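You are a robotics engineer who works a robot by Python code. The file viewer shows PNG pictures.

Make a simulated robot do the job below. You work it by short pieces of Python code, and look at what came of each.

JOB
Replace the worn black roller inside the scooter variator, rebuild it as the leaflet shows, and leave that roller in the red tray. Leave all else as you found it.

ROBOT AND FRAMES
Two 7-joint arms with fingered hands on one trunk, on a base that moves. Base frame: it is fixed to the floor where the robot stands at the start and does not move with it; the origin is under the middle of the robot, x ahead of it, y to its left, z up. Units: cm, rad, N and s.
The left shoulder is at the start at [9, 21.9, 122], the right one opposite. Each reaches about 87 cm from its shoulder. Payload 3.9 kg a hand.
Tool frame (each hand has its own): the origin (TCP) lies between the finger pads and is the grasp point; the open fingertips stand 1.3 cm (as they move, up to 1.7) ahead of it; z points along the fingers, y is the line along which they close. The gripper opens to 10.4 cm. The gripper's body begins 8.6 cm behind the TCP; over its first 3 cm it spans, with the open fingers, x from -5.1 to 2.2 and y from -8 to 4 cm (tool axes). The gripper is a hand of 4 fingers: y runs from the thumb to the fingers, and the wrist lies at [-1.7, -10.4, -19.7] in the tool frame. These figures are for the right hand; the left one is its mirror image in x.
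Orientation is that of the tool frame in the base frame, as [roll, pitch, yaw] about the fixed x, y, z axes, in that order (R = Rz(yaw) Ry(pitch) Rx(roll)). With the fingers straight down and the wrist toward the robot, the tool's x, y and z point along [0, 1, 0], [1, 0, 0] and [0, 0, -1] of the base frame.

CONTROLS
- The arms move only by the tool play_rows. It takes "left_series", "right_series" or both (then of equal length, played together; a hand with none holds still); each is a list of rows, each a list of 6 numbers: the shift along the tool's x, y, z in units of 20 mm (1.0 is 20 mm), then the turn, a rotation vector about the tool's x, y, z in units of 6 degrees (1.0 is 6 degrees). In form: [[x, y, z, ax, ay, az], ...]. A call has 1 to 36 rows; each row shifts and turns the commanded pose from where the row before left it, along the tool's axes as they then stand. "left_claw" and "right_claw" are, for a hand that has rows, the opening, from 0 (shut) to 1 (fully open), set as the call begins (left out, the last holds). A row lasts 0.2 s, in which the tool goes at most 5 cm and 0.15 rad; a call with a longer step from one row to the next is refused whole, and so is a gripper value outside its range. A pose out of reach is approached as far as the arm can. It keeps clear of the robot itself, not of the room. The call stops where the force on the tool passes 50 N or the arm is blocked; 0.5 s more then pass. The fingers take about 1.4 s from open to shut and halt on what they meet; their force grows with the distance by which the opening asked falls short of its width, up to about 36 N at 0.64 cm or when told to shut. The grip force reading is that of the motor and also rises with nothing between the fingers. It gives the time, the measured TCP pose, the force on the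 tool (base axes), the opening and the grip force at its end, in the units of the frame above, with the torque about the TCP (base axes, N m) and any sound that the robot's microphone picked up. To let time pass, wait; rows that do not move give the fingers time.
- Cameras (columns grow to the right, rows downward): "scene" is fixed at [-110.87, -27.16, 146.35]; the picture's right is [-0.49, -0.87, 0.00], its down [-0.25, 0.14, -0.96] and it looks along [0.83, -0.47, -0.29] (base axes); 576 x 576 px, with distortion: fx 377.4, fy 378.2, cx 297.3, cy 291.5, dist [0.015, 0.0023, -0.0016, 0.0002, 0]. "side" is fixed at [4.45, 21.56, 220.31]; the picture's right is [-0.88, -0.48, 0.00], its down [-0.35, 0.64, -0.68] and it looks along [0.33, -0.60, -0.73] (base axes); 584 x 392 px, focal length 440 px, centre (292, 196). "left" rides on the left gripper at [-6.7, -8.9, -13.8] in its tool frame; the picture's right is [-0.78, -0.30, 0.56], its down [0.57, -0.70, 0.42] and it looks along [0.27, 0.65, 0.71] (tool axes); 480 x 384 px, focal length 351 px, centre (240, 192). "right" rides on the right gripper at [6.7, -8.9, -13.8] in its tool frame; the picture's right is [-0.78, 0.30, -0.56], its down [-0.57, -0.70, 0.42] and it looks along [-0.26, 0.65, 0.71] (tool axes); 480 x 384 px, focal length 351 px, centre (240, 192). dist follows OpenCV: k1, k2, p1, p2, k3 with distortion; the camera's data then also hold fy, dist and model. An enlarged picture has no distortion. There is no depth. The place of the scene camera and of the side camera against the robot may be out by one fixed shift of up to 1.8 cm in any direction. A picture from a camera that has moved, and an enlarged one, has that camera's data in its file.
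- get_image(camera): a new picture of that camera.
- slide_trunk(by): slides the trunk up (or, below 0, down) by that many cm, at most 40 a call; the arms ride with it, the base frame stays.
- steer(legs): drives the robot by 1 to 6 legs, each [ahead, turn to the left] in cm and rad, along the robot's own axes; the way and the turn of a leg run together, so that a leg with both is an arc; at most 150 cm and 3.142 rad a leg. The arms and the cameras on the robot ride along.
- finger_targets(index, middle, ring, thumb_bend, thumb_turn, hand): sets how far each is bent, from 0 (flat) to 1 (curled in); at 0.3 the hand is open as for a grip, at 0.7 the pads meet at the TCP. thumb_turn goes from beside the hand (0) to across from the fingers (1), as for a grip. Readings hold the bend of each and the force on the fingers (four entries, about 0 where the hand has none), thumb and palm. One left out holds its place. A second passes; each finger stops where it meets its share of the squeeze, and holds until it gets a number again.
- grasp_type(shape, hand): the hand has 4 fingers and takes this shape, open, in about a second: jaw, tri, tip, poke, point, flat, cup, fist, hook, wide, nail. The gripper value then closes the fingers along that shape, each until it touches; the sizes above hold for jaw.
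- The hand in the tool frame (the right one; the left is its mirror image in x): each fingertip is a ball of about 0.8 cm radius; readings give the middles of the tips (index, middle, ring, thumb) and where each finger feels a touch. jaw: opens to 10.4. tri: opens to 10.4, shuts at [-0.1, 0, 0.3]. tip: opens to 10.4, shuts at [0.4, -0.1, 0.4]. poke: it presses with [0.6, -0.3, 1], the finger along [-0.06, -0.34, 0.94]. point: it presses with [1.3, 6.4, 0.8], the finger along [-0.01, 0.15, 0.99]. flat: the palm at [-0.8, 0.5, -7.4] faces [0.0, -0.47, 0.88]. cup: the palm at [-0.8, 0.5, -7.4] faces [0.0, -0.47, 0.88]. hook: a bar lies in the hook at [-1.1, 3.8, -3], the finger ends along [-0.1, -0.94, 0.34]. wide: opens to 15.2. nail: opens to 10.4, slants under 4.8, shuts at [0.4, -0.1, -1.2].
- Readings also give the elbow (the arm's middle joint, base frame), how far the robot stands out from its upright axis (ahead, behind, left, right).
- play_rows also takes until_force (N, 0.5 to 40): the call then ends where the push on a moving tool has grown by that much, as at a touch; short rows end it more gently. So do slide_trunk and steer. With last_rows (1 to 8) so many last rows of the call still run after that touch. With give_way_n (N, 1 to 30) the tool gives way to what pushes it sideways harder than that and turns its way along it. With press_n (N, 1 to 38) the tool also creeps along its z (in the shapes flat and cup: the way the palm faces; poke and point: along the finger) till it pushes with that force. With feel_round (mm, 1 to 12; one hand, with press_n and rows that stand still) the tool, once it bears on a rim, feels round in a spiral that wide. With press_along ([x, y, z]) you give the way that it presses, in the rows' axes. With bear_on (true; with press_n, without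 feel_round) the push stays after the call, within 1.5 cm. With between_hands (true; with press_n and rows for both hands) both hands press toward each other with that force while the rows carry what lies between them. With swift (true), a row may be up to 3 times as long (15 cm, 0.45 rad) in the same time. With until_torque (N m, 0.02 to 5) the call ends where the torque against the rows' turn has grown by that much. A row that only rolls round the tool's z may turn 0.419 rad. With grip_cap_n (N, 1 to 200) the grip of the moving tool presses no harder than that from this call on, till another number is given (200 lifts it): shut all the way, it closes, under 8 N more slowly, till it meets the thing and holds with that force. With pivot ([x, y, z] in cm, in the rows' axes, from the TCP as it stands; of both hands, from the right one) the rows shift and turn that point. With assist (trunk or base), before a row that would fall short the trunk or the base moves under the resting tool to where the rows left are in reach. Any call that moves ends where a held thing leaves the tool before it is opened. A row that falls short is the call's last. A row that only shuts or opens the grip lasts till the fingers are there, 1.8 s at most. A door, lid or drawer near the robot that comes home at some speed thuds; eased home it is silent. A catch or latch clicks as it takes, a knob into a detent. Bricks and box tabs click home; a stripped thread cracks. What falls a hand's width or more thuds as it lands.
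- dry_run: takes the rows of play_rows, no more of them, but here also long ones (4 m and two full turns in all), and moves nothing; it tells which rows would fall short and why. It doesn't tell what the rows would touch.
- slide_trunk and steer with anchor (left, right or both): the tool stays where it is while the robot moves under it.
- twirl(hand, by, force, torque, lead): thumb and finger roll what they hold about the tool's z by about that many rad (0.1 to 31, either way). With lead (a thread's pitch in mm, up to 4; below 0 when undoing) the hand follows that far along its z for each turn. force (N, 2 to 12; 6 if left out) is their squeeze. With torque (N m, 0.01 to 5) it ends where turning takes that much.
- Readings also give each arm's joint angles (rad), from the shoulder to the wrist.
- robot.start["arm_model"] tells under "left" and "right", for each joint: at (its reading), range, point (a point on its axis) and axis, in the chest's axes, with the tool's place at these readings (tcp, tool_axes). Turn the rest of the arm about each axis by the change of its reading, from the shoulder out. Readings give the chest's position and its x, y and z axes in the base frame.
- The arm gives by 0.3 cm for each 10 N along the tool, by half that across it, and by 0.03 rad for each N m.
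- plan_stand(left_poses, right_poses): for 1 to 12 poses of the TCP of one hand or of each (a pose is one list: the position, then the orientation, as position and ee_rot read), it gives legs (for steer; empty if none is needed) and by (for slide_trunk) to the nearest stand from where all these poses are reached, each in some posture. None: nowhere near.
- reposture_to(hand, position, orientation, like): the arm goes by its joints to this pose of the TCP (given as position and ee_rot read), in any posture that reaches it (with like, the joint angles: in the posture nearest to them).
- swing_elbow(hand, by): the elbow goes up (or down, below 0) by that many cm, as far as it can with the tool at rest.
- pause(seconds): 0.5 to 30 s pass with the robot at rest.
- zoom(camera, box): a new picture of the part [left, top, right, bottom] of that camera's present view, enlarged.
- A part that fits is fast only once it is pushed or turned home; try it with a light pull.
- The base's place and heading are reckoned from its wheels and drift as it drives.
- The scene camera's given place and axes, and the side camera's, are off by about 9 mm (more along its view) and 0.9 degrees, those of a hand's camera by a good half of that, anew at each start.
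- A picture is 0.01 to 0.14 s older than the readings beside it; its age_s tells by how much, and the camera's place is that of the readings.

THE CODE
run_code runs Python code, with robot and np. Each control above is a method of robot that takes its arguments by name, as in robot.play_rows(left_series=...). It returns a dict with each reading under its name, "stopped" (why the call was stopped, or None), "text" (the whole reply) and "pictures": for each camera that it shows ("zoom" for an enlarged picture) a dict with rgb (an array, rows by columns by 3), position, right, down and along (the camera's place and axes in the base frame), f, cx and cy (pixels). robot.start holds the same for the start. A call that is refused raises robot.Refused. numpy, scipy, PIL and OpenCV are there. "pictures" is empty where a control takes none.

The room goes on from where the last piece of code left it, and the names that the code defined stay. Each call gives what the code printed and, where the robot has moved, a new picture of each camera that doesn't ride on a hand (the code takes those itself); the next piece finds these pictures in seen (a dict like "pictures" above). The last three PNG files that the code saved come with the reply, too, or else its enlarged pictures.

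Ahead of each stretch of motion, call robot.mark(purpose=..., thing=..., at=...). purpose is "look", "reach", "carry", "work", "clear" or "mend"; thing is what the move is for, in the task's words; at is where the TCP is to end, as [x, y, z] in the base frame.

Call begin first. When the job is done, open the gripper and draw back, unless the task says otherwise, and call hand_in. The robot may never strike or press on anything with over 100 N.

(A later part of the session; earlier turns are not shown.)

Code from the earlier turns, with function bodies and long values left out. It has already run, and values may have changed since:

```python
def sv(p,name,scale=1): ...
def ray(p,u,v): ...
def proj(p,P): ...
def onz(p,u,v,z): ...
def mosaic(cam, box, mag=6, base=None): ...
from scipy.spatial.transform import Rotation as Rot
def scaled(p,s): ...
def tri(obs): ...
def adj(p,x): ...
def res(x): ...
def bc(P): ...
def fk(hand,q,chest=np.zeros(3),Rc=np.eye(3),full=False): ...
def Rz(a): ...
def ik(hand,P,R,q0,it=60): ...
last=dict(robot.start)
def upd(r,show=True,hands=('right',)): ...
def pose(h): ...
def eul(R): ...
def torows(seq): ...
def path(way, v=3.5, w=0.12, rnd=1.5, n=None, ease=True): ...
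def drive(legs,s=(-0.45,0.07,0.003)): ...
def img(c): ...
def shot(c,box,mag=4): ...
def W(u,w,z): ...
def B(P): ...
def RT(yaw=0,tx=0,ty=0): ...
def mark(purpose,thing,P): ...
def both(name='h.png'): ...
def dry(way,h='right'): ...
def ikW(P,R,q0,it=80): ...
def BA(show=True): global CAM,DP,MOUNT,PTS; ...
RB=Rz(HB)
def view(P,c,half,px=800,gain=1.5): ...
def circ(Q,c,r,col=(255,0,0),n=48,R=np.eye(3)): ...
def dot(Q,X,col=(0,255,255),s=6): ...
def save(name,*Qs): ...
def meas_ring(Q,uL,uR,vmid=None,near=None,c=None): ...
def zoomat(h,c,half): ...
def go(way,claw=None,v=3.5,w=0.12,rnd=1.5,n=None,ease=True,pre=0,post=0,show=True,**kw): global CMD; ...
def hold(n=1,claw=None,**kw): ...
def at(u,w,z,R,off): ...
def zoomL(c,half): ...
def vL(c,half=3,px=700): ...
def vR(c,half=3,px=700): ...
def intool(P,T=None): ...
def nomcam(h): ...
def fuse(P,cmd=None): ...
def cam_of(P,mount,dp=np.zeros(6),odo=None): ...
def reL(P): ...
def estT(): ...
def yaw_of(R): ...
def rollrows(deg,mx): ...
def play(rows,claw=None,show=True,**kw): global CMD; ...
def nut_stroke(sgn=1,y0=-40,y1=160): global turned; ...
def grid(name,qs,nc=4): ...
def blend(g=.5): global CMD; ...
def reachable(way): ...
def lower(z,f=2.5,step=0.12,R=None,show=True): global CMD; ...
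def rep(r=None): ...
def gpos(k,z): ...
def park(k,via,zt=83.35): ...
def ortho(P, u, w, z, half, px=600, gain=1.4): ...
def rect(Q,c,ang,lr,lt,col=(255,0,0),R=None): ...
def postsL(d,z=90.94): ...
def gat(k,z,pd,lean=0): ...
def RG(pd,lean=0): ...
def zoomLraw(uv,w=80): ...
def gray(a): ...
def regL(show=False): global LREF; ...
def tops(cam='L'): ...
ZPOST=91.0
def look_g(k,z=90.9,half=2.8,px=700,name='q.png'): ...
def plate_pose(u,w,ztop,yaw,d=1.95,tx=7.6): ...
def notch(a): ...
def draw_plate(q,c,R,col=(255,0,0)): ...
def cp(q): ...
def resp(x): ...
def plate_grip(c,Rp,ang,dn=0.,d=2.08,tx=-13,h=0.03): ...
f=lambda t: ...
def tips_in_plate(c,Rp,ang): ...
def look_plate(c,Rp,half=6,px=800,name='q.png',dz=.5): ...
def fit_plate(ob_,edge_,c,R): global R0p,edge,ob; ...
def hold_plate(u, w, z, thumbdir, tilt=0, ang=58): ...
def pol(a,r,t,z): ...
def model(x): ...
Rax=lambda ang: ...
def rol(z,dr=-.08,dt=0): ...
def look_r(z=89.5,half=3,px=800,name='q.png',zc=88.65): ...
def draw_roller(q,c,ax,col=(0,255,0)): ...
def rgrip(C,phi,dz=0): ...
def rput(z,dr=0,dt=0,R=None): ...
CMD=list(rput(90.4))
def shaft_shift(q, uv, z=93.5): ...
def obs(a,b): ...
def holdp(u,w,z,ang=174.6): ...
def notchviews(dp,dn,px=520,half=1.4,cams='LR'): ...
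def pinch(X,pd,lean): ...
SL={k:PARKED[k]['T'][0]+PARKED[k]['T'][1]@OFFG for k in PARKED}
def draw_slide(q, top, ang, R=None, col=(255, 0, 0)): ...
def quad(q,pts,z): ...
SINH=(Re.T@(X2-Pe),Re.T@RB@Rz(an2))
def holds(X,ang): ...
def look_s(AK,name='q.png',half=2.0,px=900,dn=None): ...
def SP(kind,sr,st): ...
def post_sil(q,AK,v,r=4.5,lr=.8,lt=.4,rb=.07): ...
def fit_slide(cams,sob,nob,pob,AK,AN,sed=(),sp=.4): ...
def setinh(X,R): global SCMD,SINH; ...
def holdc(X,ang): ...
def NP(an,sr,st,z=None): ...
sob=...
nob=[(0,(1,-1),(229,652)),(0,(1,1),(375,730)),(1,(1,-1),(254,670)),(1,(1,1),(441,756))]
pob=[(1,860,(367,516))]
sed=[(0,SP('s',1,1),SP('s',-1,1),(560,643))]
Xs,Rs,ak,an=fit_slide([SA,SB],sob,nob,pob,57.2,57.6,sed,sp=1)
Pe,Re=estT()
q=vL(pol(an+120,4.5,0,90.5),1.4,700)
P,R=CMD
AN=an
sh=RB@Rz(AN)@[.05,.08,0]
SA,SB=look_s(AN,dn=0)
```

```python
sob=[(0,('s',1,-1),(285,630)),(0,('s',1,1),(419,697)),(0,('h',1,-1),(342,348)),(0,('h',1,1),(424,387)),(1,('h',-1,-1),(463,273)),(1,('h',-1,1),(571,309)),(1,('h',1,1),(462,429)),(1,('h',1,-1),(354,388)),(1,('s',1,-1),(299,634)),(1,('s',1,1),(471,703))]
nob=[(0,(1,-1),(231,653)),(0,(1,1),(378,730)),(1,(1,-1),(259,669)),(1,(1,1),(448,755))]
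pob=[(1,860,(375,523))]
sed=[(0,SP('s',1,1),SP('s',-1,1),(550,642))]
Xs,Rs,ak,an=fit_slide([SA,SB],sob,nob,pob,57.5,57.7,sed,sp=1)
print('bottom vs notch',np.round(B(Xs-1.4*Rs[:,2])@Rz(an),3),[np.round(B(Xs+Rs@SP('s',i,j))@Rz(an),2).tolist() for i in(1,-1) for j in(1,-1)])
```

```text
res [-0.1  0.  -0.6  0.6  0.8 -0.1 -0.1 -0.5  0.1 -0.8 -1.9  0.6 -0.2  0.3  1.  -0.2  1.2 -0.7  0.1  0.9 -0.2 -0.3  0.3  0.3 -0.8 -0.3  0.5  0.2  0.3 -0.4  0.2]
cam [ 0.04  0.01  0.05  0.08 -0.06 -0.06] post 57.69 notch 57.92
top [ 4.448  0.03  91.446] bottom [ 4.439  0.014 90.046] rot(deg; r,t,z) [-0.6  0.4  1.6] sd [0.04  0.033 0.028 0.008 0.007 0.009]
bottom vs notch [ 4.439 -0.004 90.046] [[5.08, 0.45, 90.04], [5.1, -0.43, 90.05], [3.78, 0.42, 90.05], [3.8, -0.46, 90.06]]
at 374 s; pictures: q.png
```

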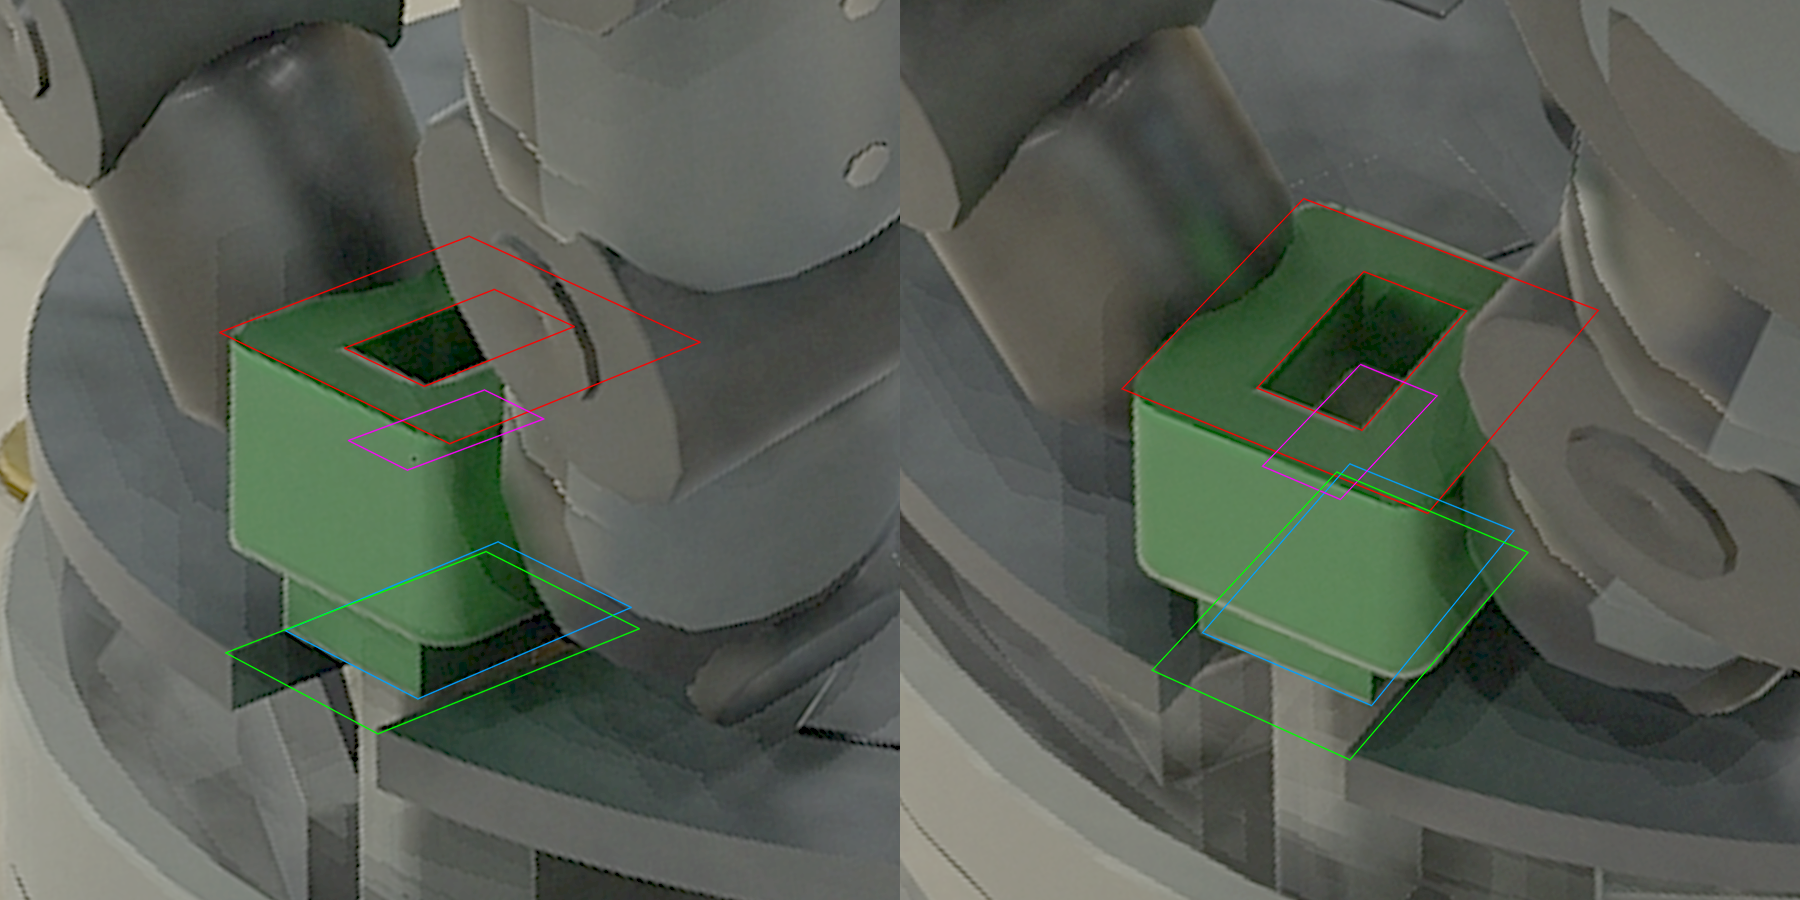

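```python
setinh(Xs,Rs);AN=an
P,R=CMD
r=go([(P+RB@Rz(AN)@[.09,0,0],R)],n=1,ease=False,show=False)
r=lower(CMD[0][2]-0.33,f=2.5,step=0.11)
SA,SB=look_s(AN,dn=0)
```

```text
t 375.0 stop: - | TCP [ 2.17  3.57 91.31] cmd [ 2.13  3.52 91.26] dR [-0.002 -0.002 -0.001] F [0.7 0.5 0.4] M [0.01, 0.0, -0.01] w 0.91 g 6.0 [6.3, 0.0, 0.0, 0.1, 6.6, 0.1] tips [[0.82, 1.09, 0.41], [-1.11, -0.31, -5.74], [-0.15, -1.46, 0.21]]
slide top (r,t,z) [ 4.6   0.1  91.11]
at 375 s; pictures: scene, side, raw.png, q.png
```

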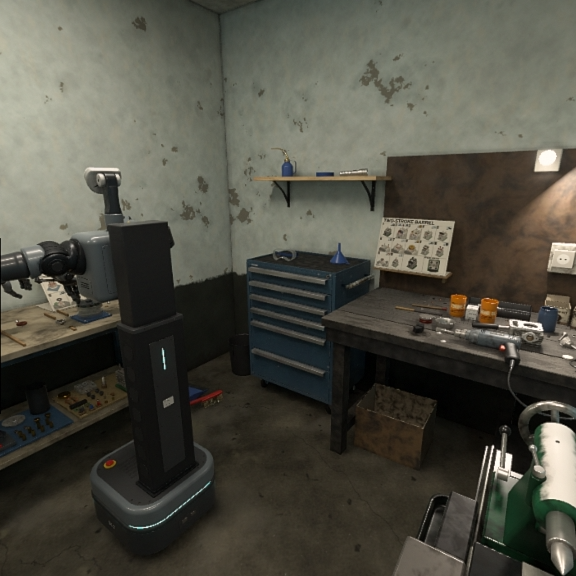

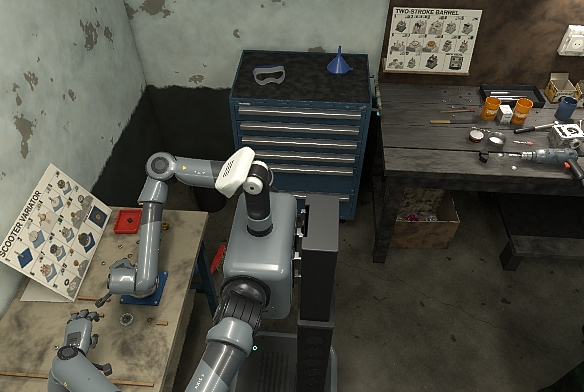

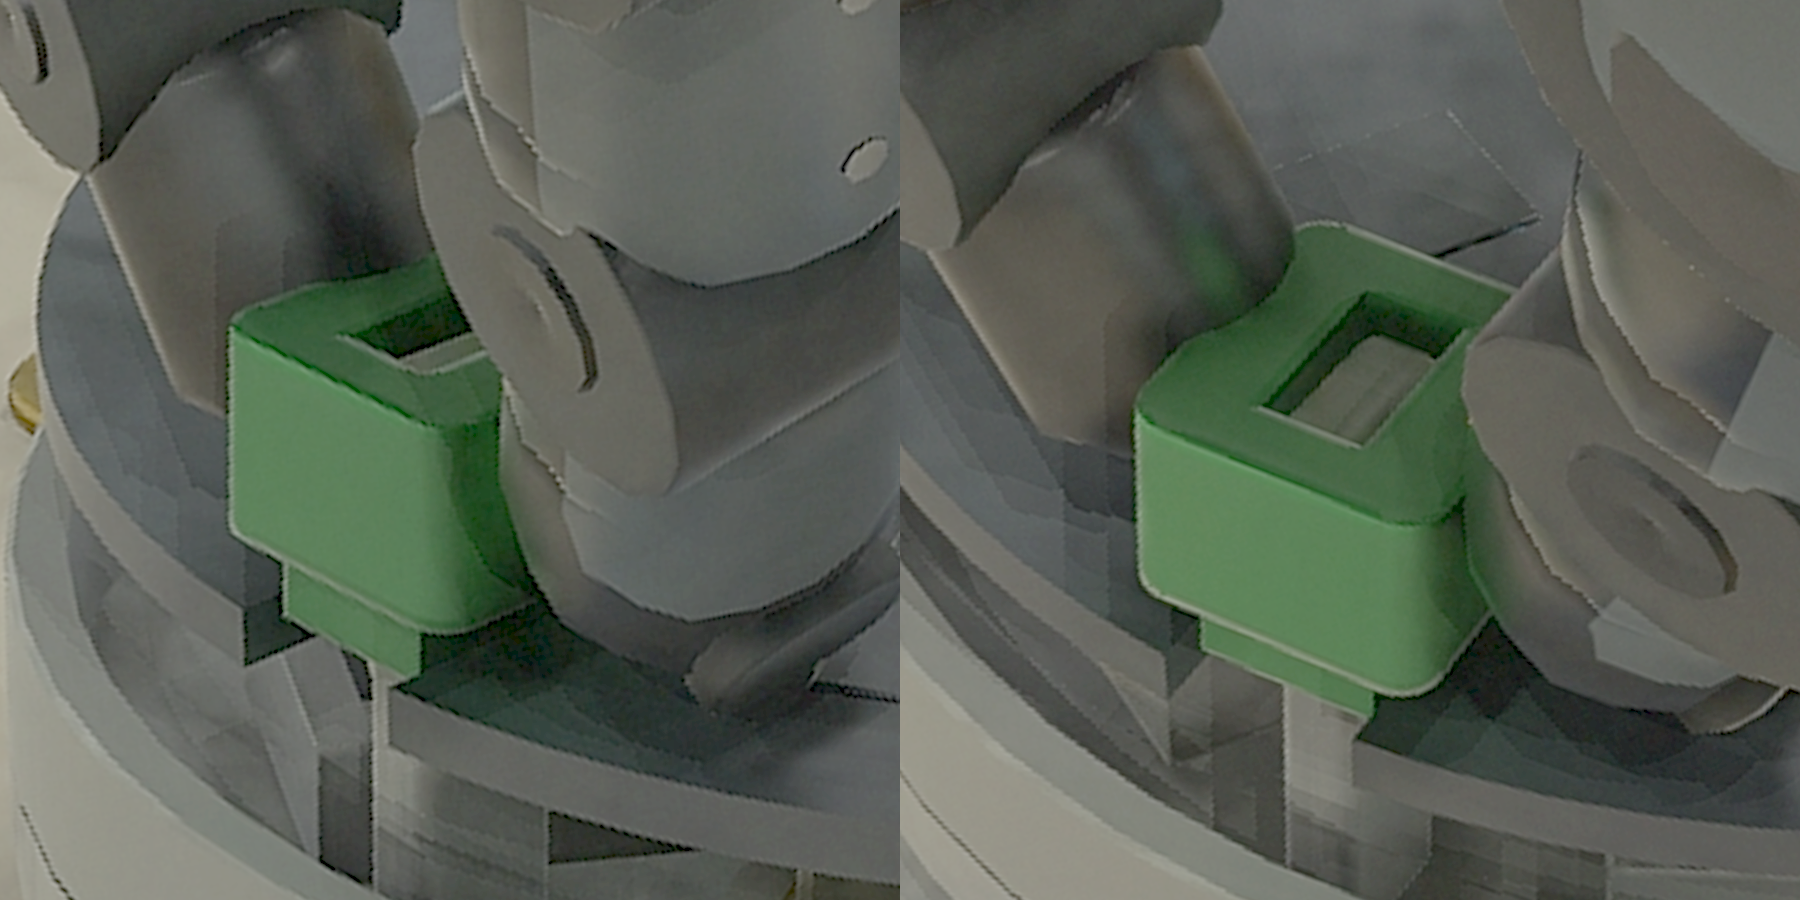

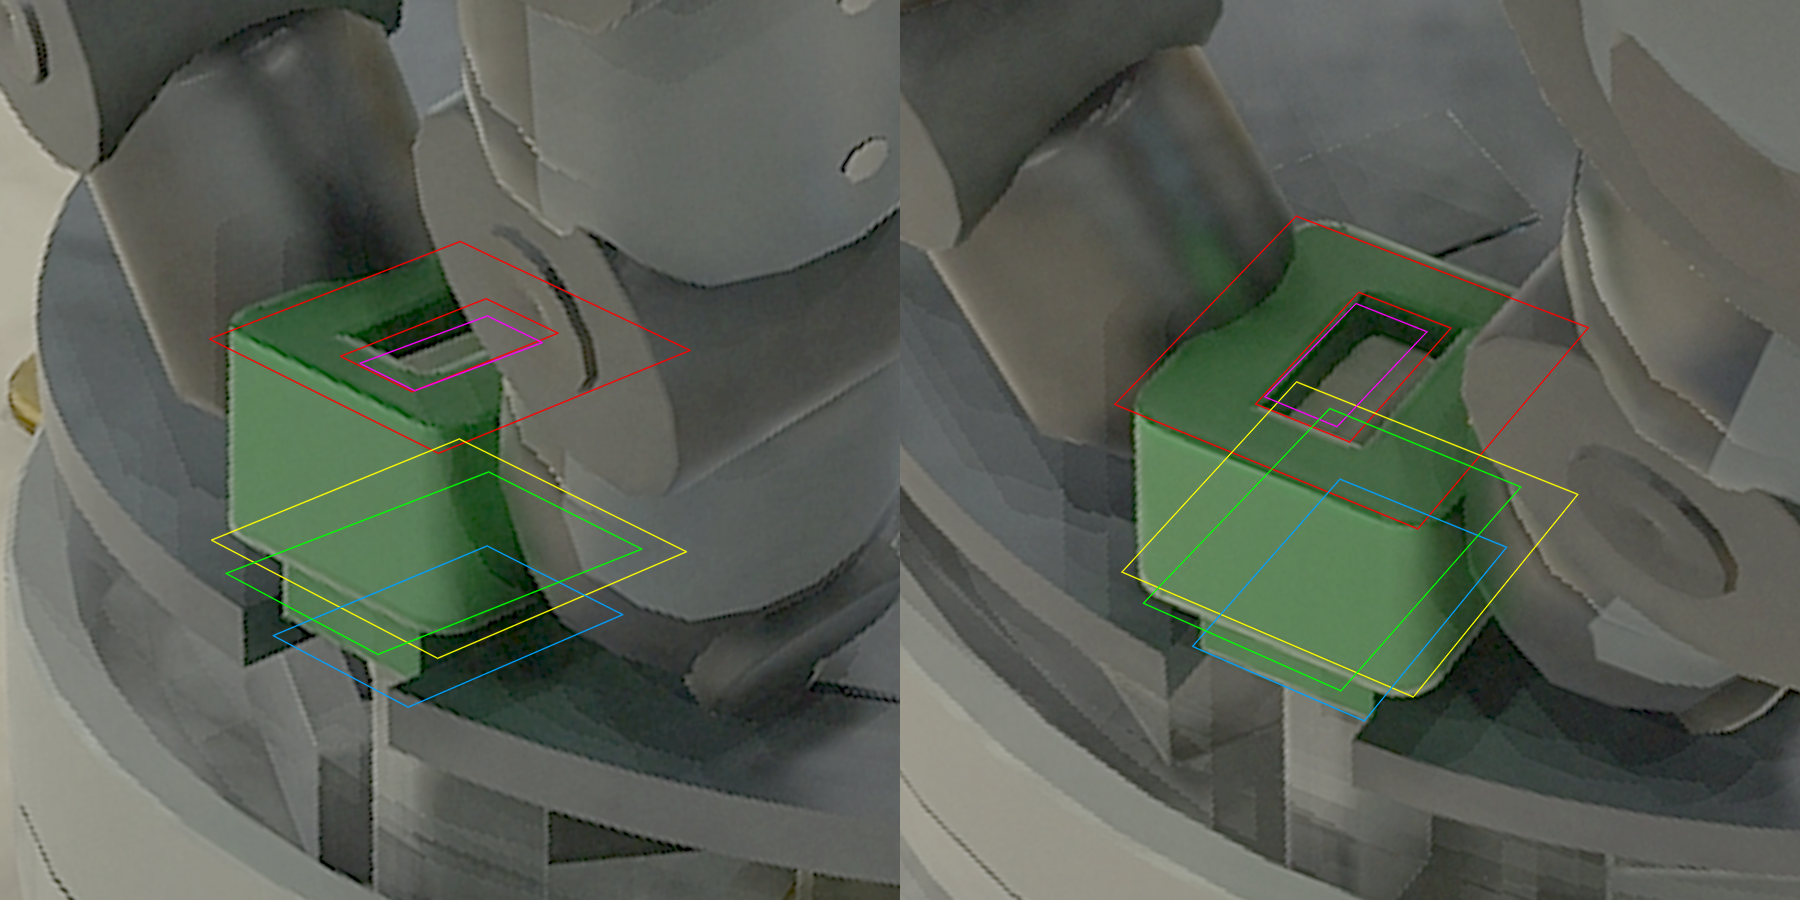

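```python
P,R=CMD
mark('clear','green slide',P+[0,0,7])
rows=[[0.]*6]+[[float(a) for a in np.r_[R.T@[0,0,d]/2,0,0,0]] for d in (0.25,0.6)]
r=play(rows,claw=0.27)
SA,SB=look_s(AN,dn=0)
```

```text
t 377.1 stop: - | TCP [ 2.08  3.51 92.07] cmd [ 2.13  3.52 92.11] dR [-0.001 -0.001 -0.   ] F [ 0.   0.1 -0.5] M [-0.04, -0.01, -0.01] w 2.66 g 0.0 [0.0, 0.0, 0.0, 0.0, 0.0, 0.0] tips [[0.92, 2.14, 0.51], [-1.15, -0.36, -4.57], [-0.03, -2.38, 0.26]]
slide top (r,t,z) [ 4.5   0.14 91.87]
at 377 s; pictures: scene, side, raw.png, q.png
```

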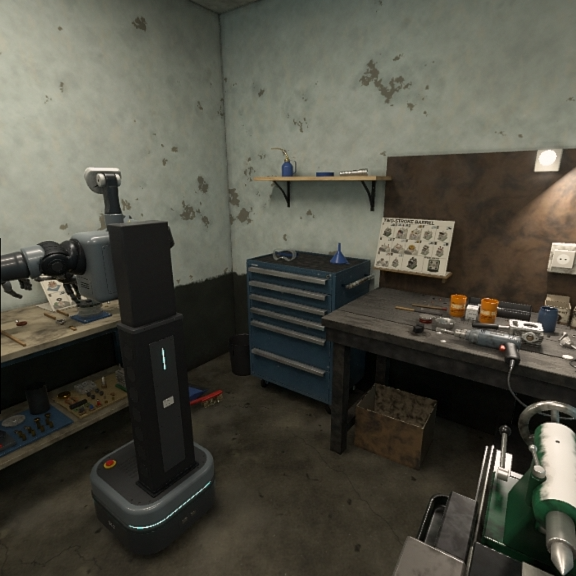

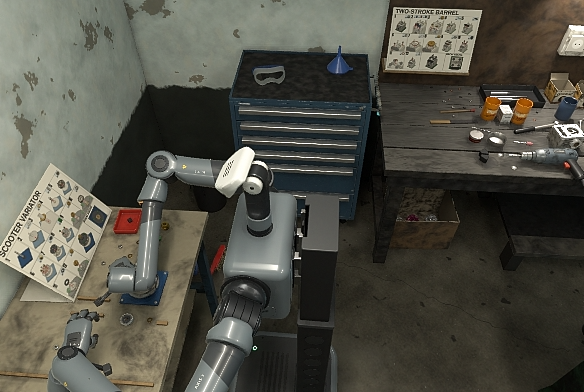

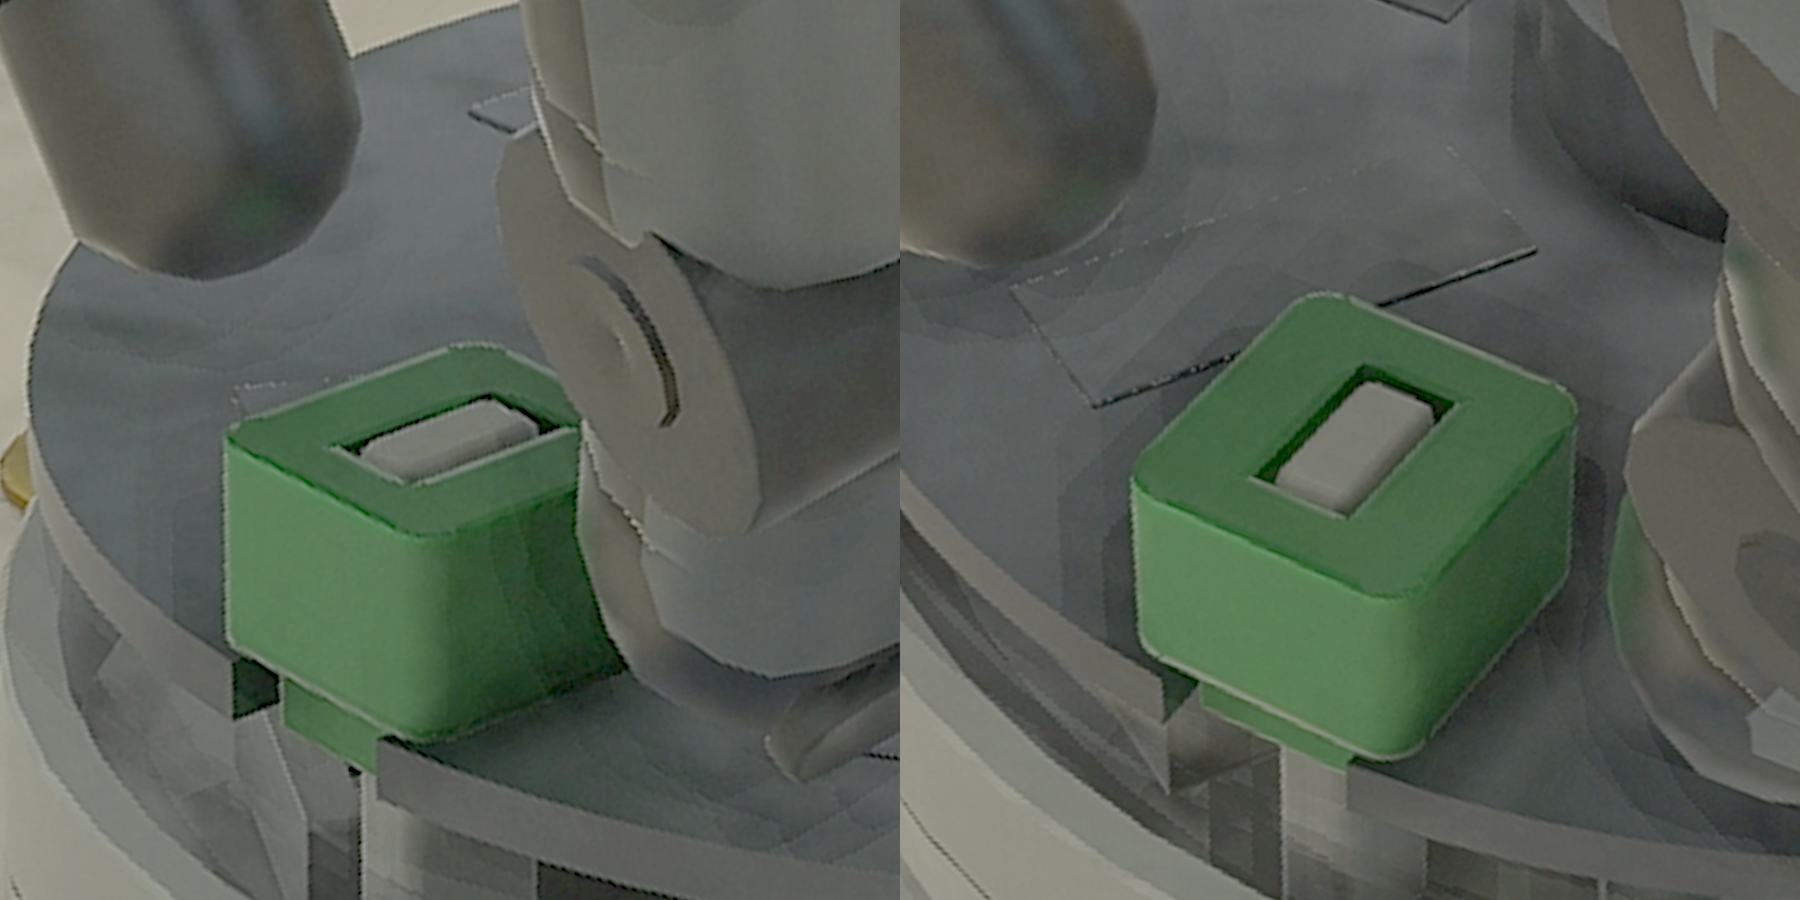

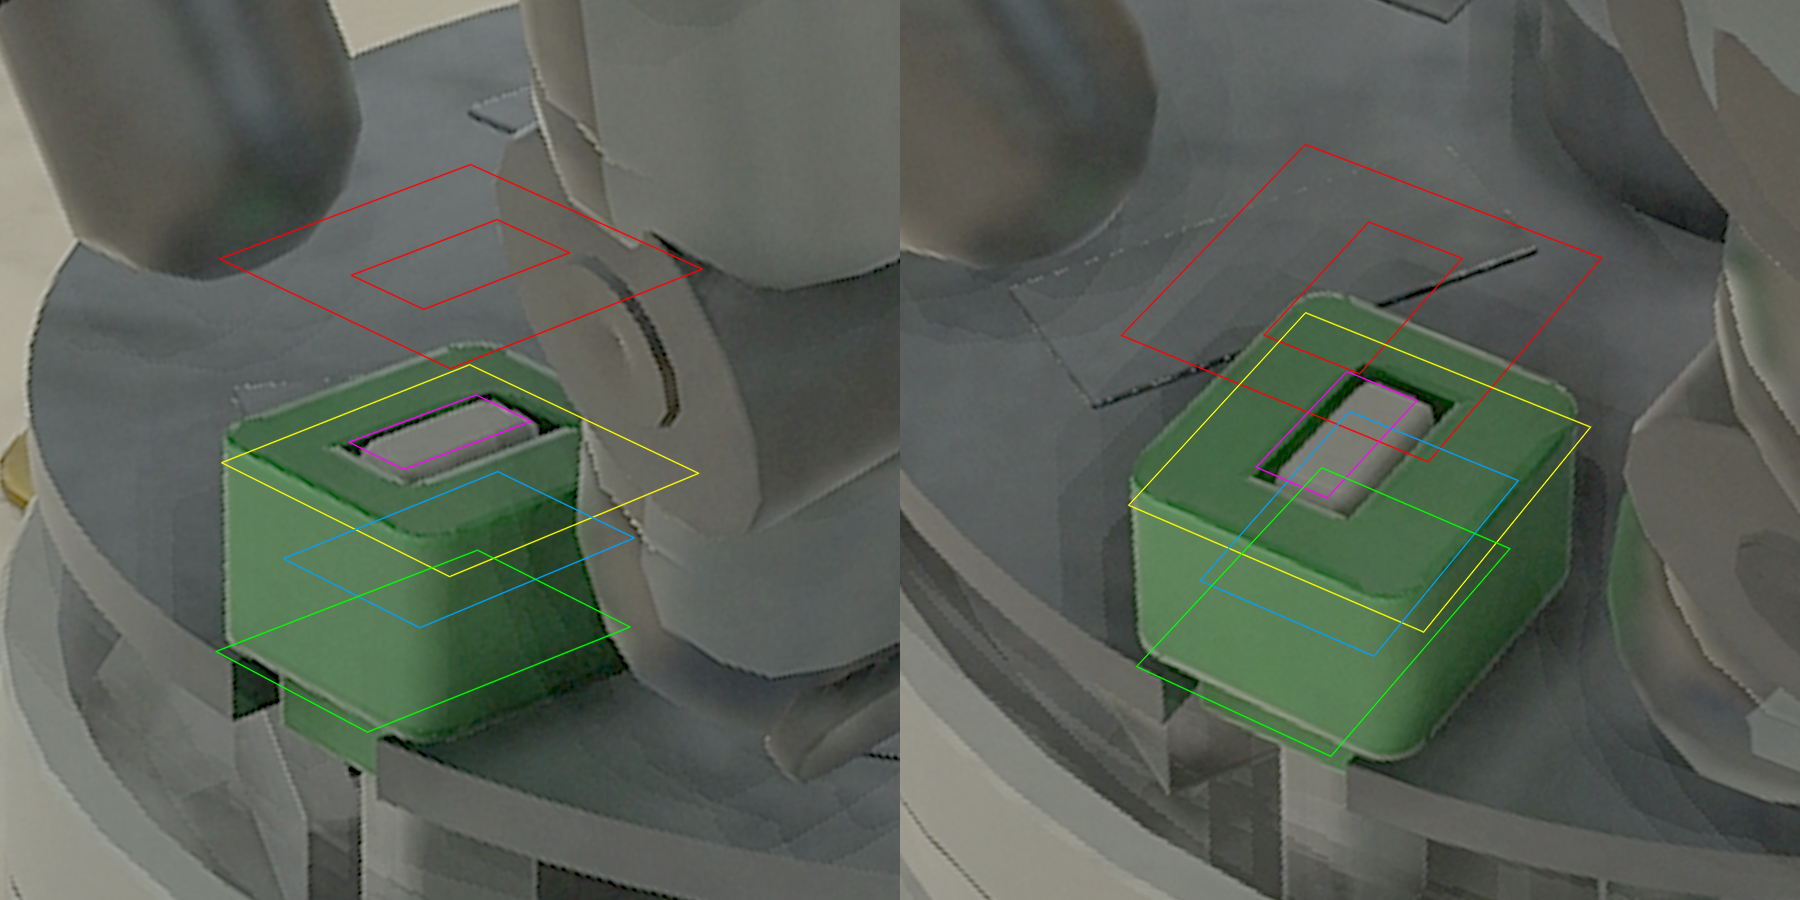

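```python
k='g1'
Tg=pinch(SL[k]+RB@[.1,-.03,0.05],11.5,13)
mark('reach','green slide',Tg[0])
P,R=CMD
def Rmix(R0_,R1,g):return Rot.from_rotvec(g*Rot.from_matrix(R1@R0_.T).as_rotvec()).as_matrix()@R0_
way=[(P+[0,0,6],R),(W(2.5,-8,98),Rmix(R,Tg[1],.6)),(Tg[0]+[0,0,7],Tg[1]),(Tg[0]+[0,0,1.5],Tg[1])]
print(reachable(way),B(Tg[0]))
r=go(way,v=3.5,w=0.13,rnd=2.5)
def look_park(k,ang=104):
    q=vR(SL[k],2.2,900);q['rgb']=(255*(q['rgb']/255.)**.7).astype(np.uint8);q2=cp(q);draw_slide(q2,SL[k],ang)
    P,R=estT()
    for i in(0,3):dot(q2,P+R@last['right_fingertips'][i])
    save('q.png',q,q2);print('bias',(P-CMD[0])@RB);return q
SV=look_park(k)
```

```text
True [  1.30621668 -17.33598641  83.9235254 ]
t 380.1 stop: - | TCP [  1.26 -17.29  85.4 ] cmd [  1.31 -17.34  85.42] dR [-0.001  0.002 -0.003] F [0.4 0.5 0.9] M [-0.01, 0.01, 0.0] w 2.6 g 0.1 [0.0, 0.0, 0.1, 0.1, 0.0, 0.0] tips [[0.92, 2.14, 0.51], [-1.15, -0.36, -4.57], [0.05, -2.37, 0.33]]
bias [-0.04725202  0.04707805 -0.01866492]
at 380 s; pictures: scene, side, q.png
```

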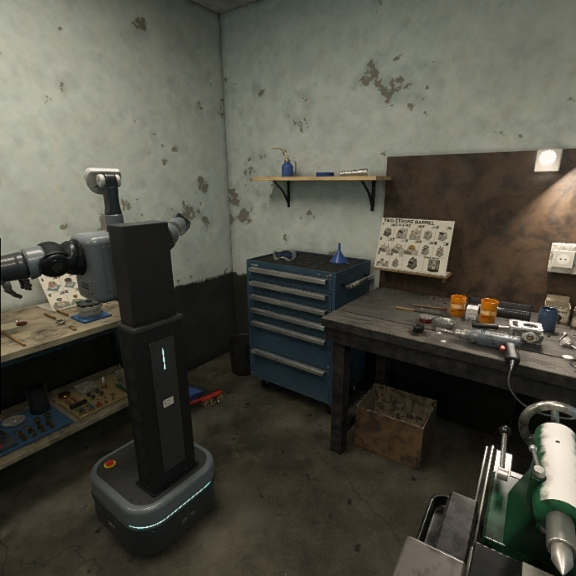

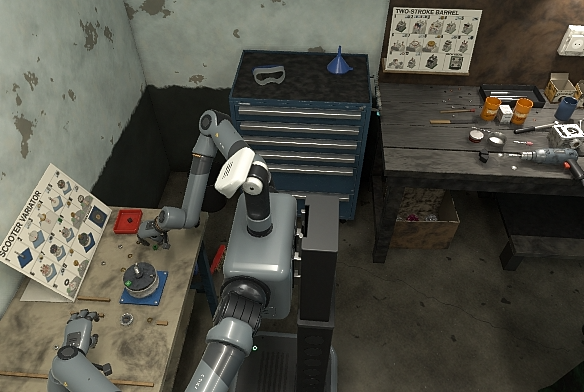

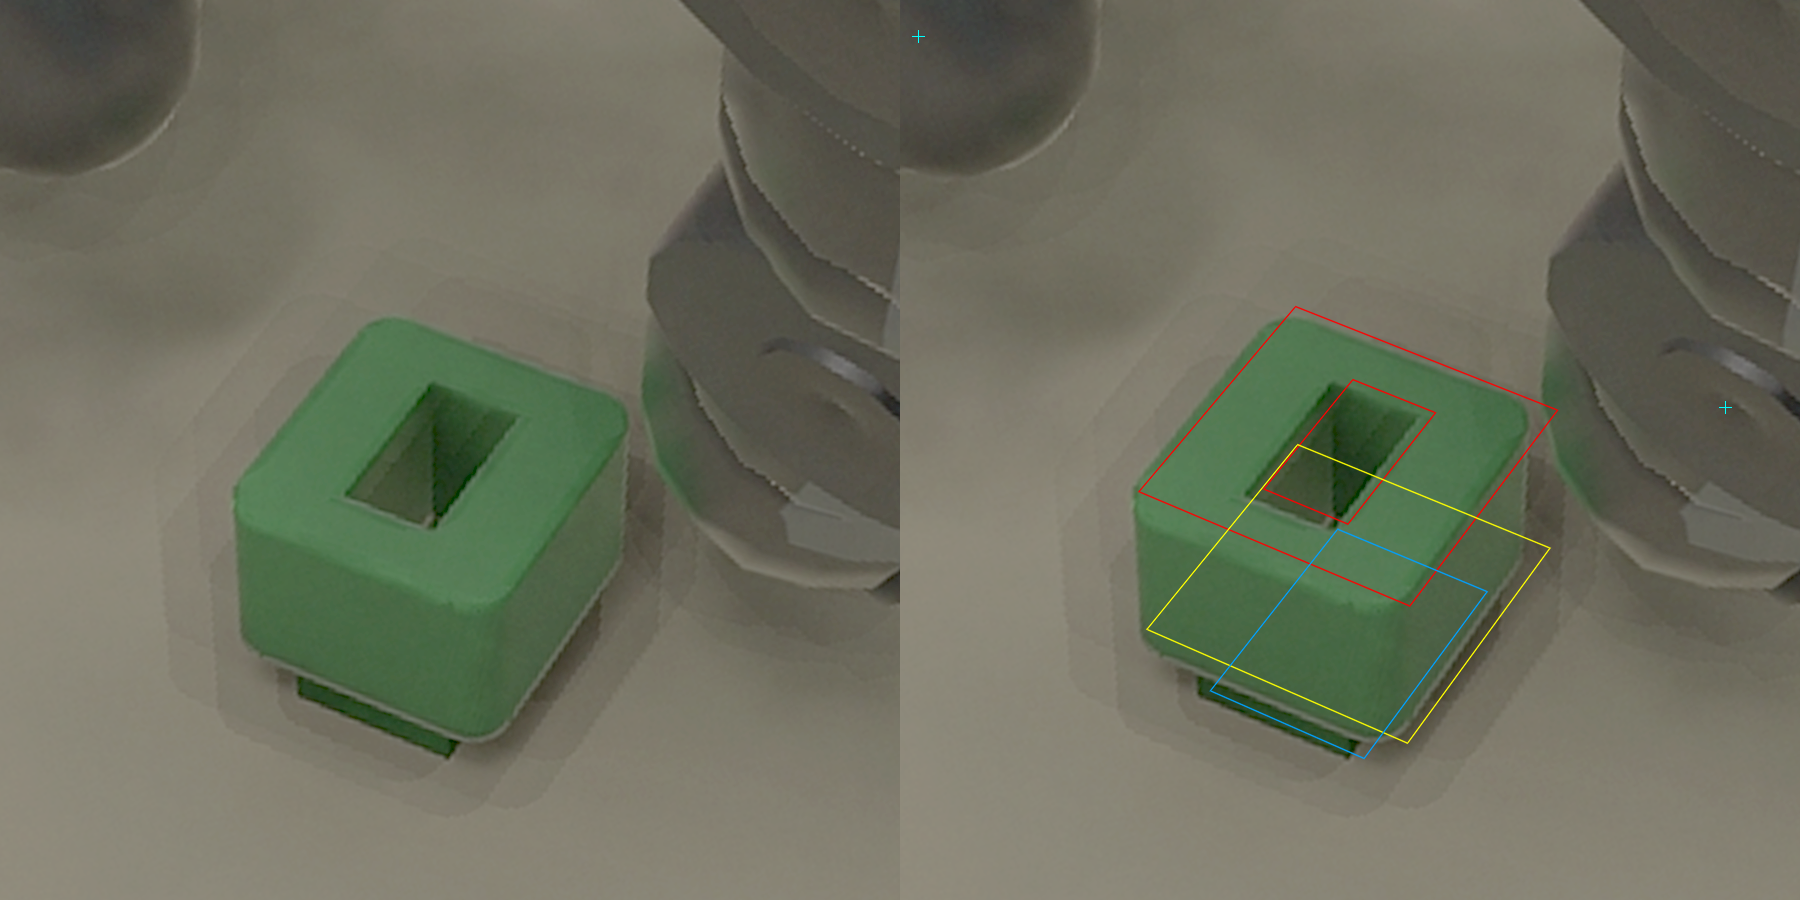

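```python
SC0=(SCMD[0].copy(),SCMD[1].copy());print(SC0[0])
X,ang_=quad(SV,[(431,382),(521,418),(434,529),(342,496)],83.4)
Pe,Re=estT();bias=Pe-CMD[0]
def pickpose(X,ang,up):
    R=RB@Rz(ang)@SC0[1].T;return (X+[0,0,up]-R@SC0[0],R)
Tg=pickpose(X-0.5*bias*[1,1,0],ang_,0.36)
print(B(Tg[0]),[np.round((B(Tg[0]+Tg[1]@np.array(t))-B(X))@Rz(ang_),2).tolist() for t in([.83,1.08,.41],[0,-1.47,.26])])
```

```text
[ 0.43604177 -0.09782787  0.05794547]
centre [  0.99  -16.916  83.4  ] long 0.879 104.7 short 0.503 105.8
[  1.06810621 -17.36286991  83.90501106] [[-0.12, -1.27, 0.06], [-0.03, 1.41, 0.1]]
at 380 s; pictures: none, as the robot has not moved
```

```python
Tg=pickpose(X-0.5*bias*[1,1,0]+RB@Rz(ang_)@[.05,0,0],ang_,0.26)
r=go([Tg],v=0.9,show=False)
r=play([[0.]*6]*3,claw=0,grip_cap_n=6)
print(last['right_touch'])
q=look_park(k,ang_)
```

```text
t 383.1 stop: - | TCP [  1.1  -17.23  83.84] cmd [  1.06 -17.31  83.81] dR [-0.002 -0.001 -0.   ] F [ 0.  -0.4  0.1] M [0.01, -0.03, 0.01] w 0.78 g 5.9 [6.4, 0.1, 0.0, 0.0, 6.5, 0.0] tips [[0.82, 0.98, 0.49], [-1.13, -0.23, -5.45], [-0.07, -1.48, 0.2]]
[[0.62, 0.48, 0.41], None, None, [0.16, -0.91, 0.27]]
bias [0.0399817  0.0833183  0.03272971]
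at 383 s; pictures: scene, side, q.png
```

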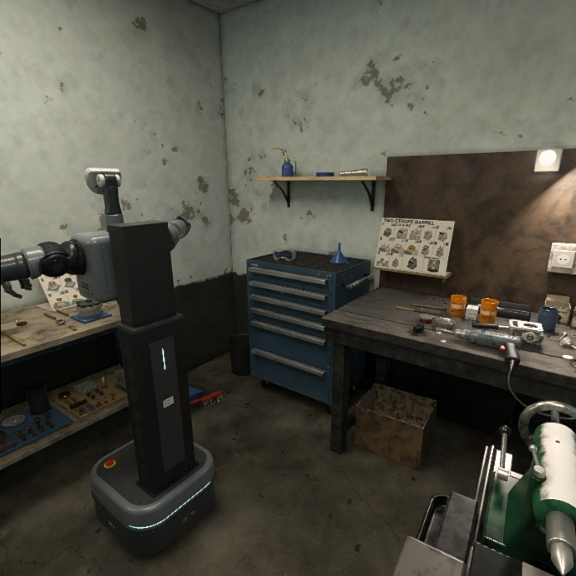

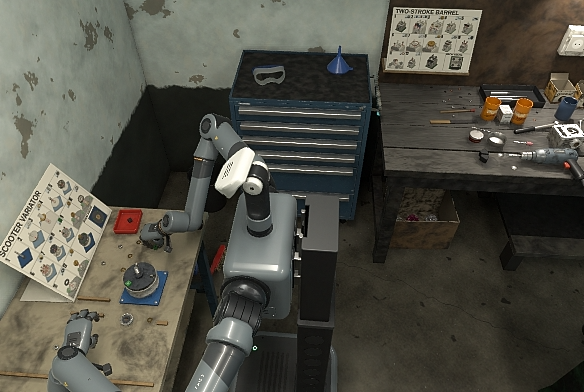

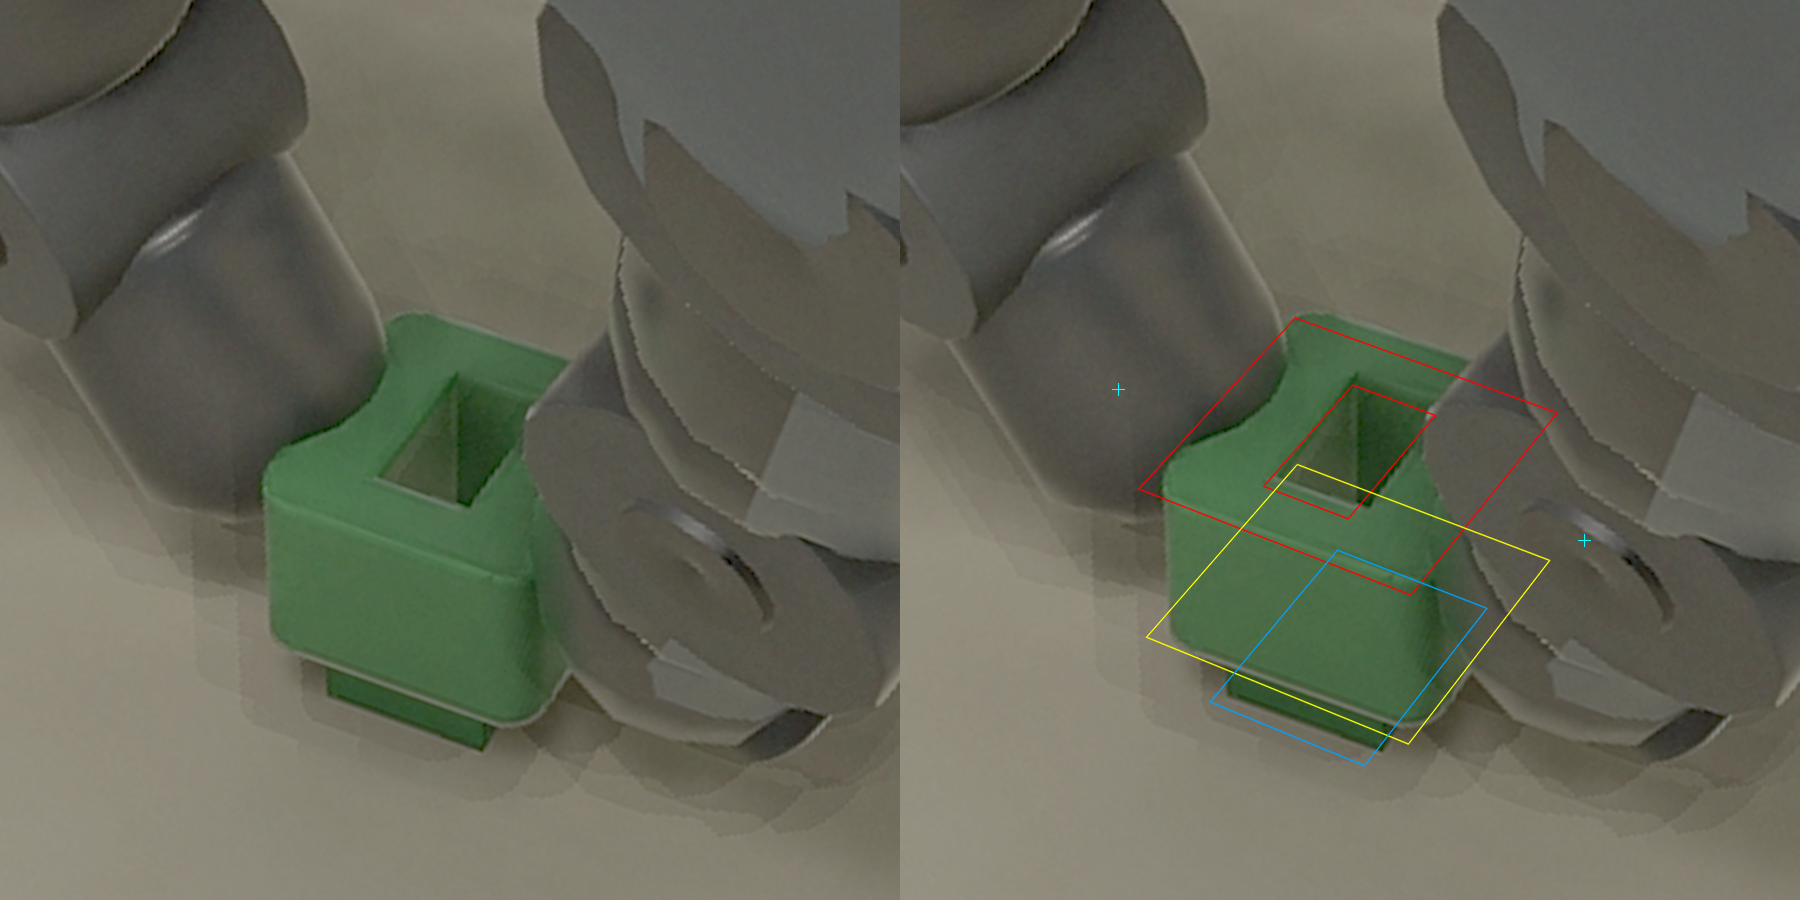

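```python
def inhand_bench(q,pts,z=83.45):
    # pts: hole corners (-1,-1),(1,1),(1,-1)
    global SINH,SCMD
    X3=[onz(q,u_,v_,z) for u_,v_ in pts];X=(X3[0]+X3[1])/2;l=B(X3[2])-B(X3[0]);ang=np.degrees(np.arctan2(l[1],l[0]))
    Pe,Re=estT();SINH=(Re.T@(X-Pe),Re.T@RB@Rz(ang));SCMD=(SINH[0]+Re.T@[0,0,-.1],SINH[1]);print(B(X),ang,SINH[0])
inhand_bench(q,[(457,373),(469,508),(373,479)])
AK=178.0;AN=178.0
Th=holdc(pol(AK,4.5,0,92.75),AK);Tf=holdc(pol(AK,4.5,0,91.1),AK)
mark('carry','green slide',Tf[0])
P,R=CMD
way=[(P+[0,0,3],R),holdc(W(-2.5,-11,96.5),135),holdc(W(-5,-1.5,97),174),holdc(pol(AK,4.5,0,95),AK),Th]
for T in way:print('TCP',np.round(B(T[0]),1),'index',np.round(B(T[0]+T[1]@[.8,1.1,.4]),1),'ring',np.round(B(T[0]+T[1]@[-3,2,-3]),1),'cam',np.round(B(T[0]+T[1]@[6.7,-8.9,-13.8]),1))
if reachable(way+[Tf]):
    r=go(way,v=3.0,w=0.11,rnd=2.0)
    SA,SB=look_s(AK,dn=0)
```

```text
[  0.92573153 -17.06326354  83.45      ] 107.52556590616362 [ 0.22032239 -0.21913643  0.33270139]
TCP [  1.1 -17.3  86.8] index [  2.3 -16.7  86.4] ring [  2.5 -19.8  90.5] cam [-8.4 -7.5 98.2]
TCP [ -2.3 -11.1  97. ] index [ -1.5 -10.   96.6] ring [  0.2 -12.6 100.7] cam [-15.2  -6.7 108.4]
TCP [-4.8 -1.4 97.5] index [-4.9 -0.1 97.1] ring [ -1.9  -1.1 101.2] cam [-17.5  -6.2 108.9]
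TCP [-4.3  0.3 95.5] index [-4.5  1.6 95.1] ring [-1.4  0.8 99.2] cam [-16.7  -5.4 106.9]
TCP [-4.3  0.3 93.2] index [-4.5  1.6 92.8] ring [-1.4  0.8 96.9] cam [-16.7  -5.4 104.6]
t 386.8 stop: - | TCP [-4.35  0.29 93.23] cmd [-4.28  0.26 93.24] dR [ 0.005  0.001 -0.   ] F [ 0.2 -0.8  0.2] M [0.01, 0.0, -0.01] w 0.77 g 6.1 [6.3, 0.0, 0.0, 0.1, 6.3, 0.1] tips [[0.81, 0.99, 0.42], [-1.12, -0.13, -5.78], [-0.04, -1.54, 0.27]]
slide top (r,t,z) [ 4.57 -0.03 92.84]
at 387 s; pictures: scene, side, raw.png, q.png
```

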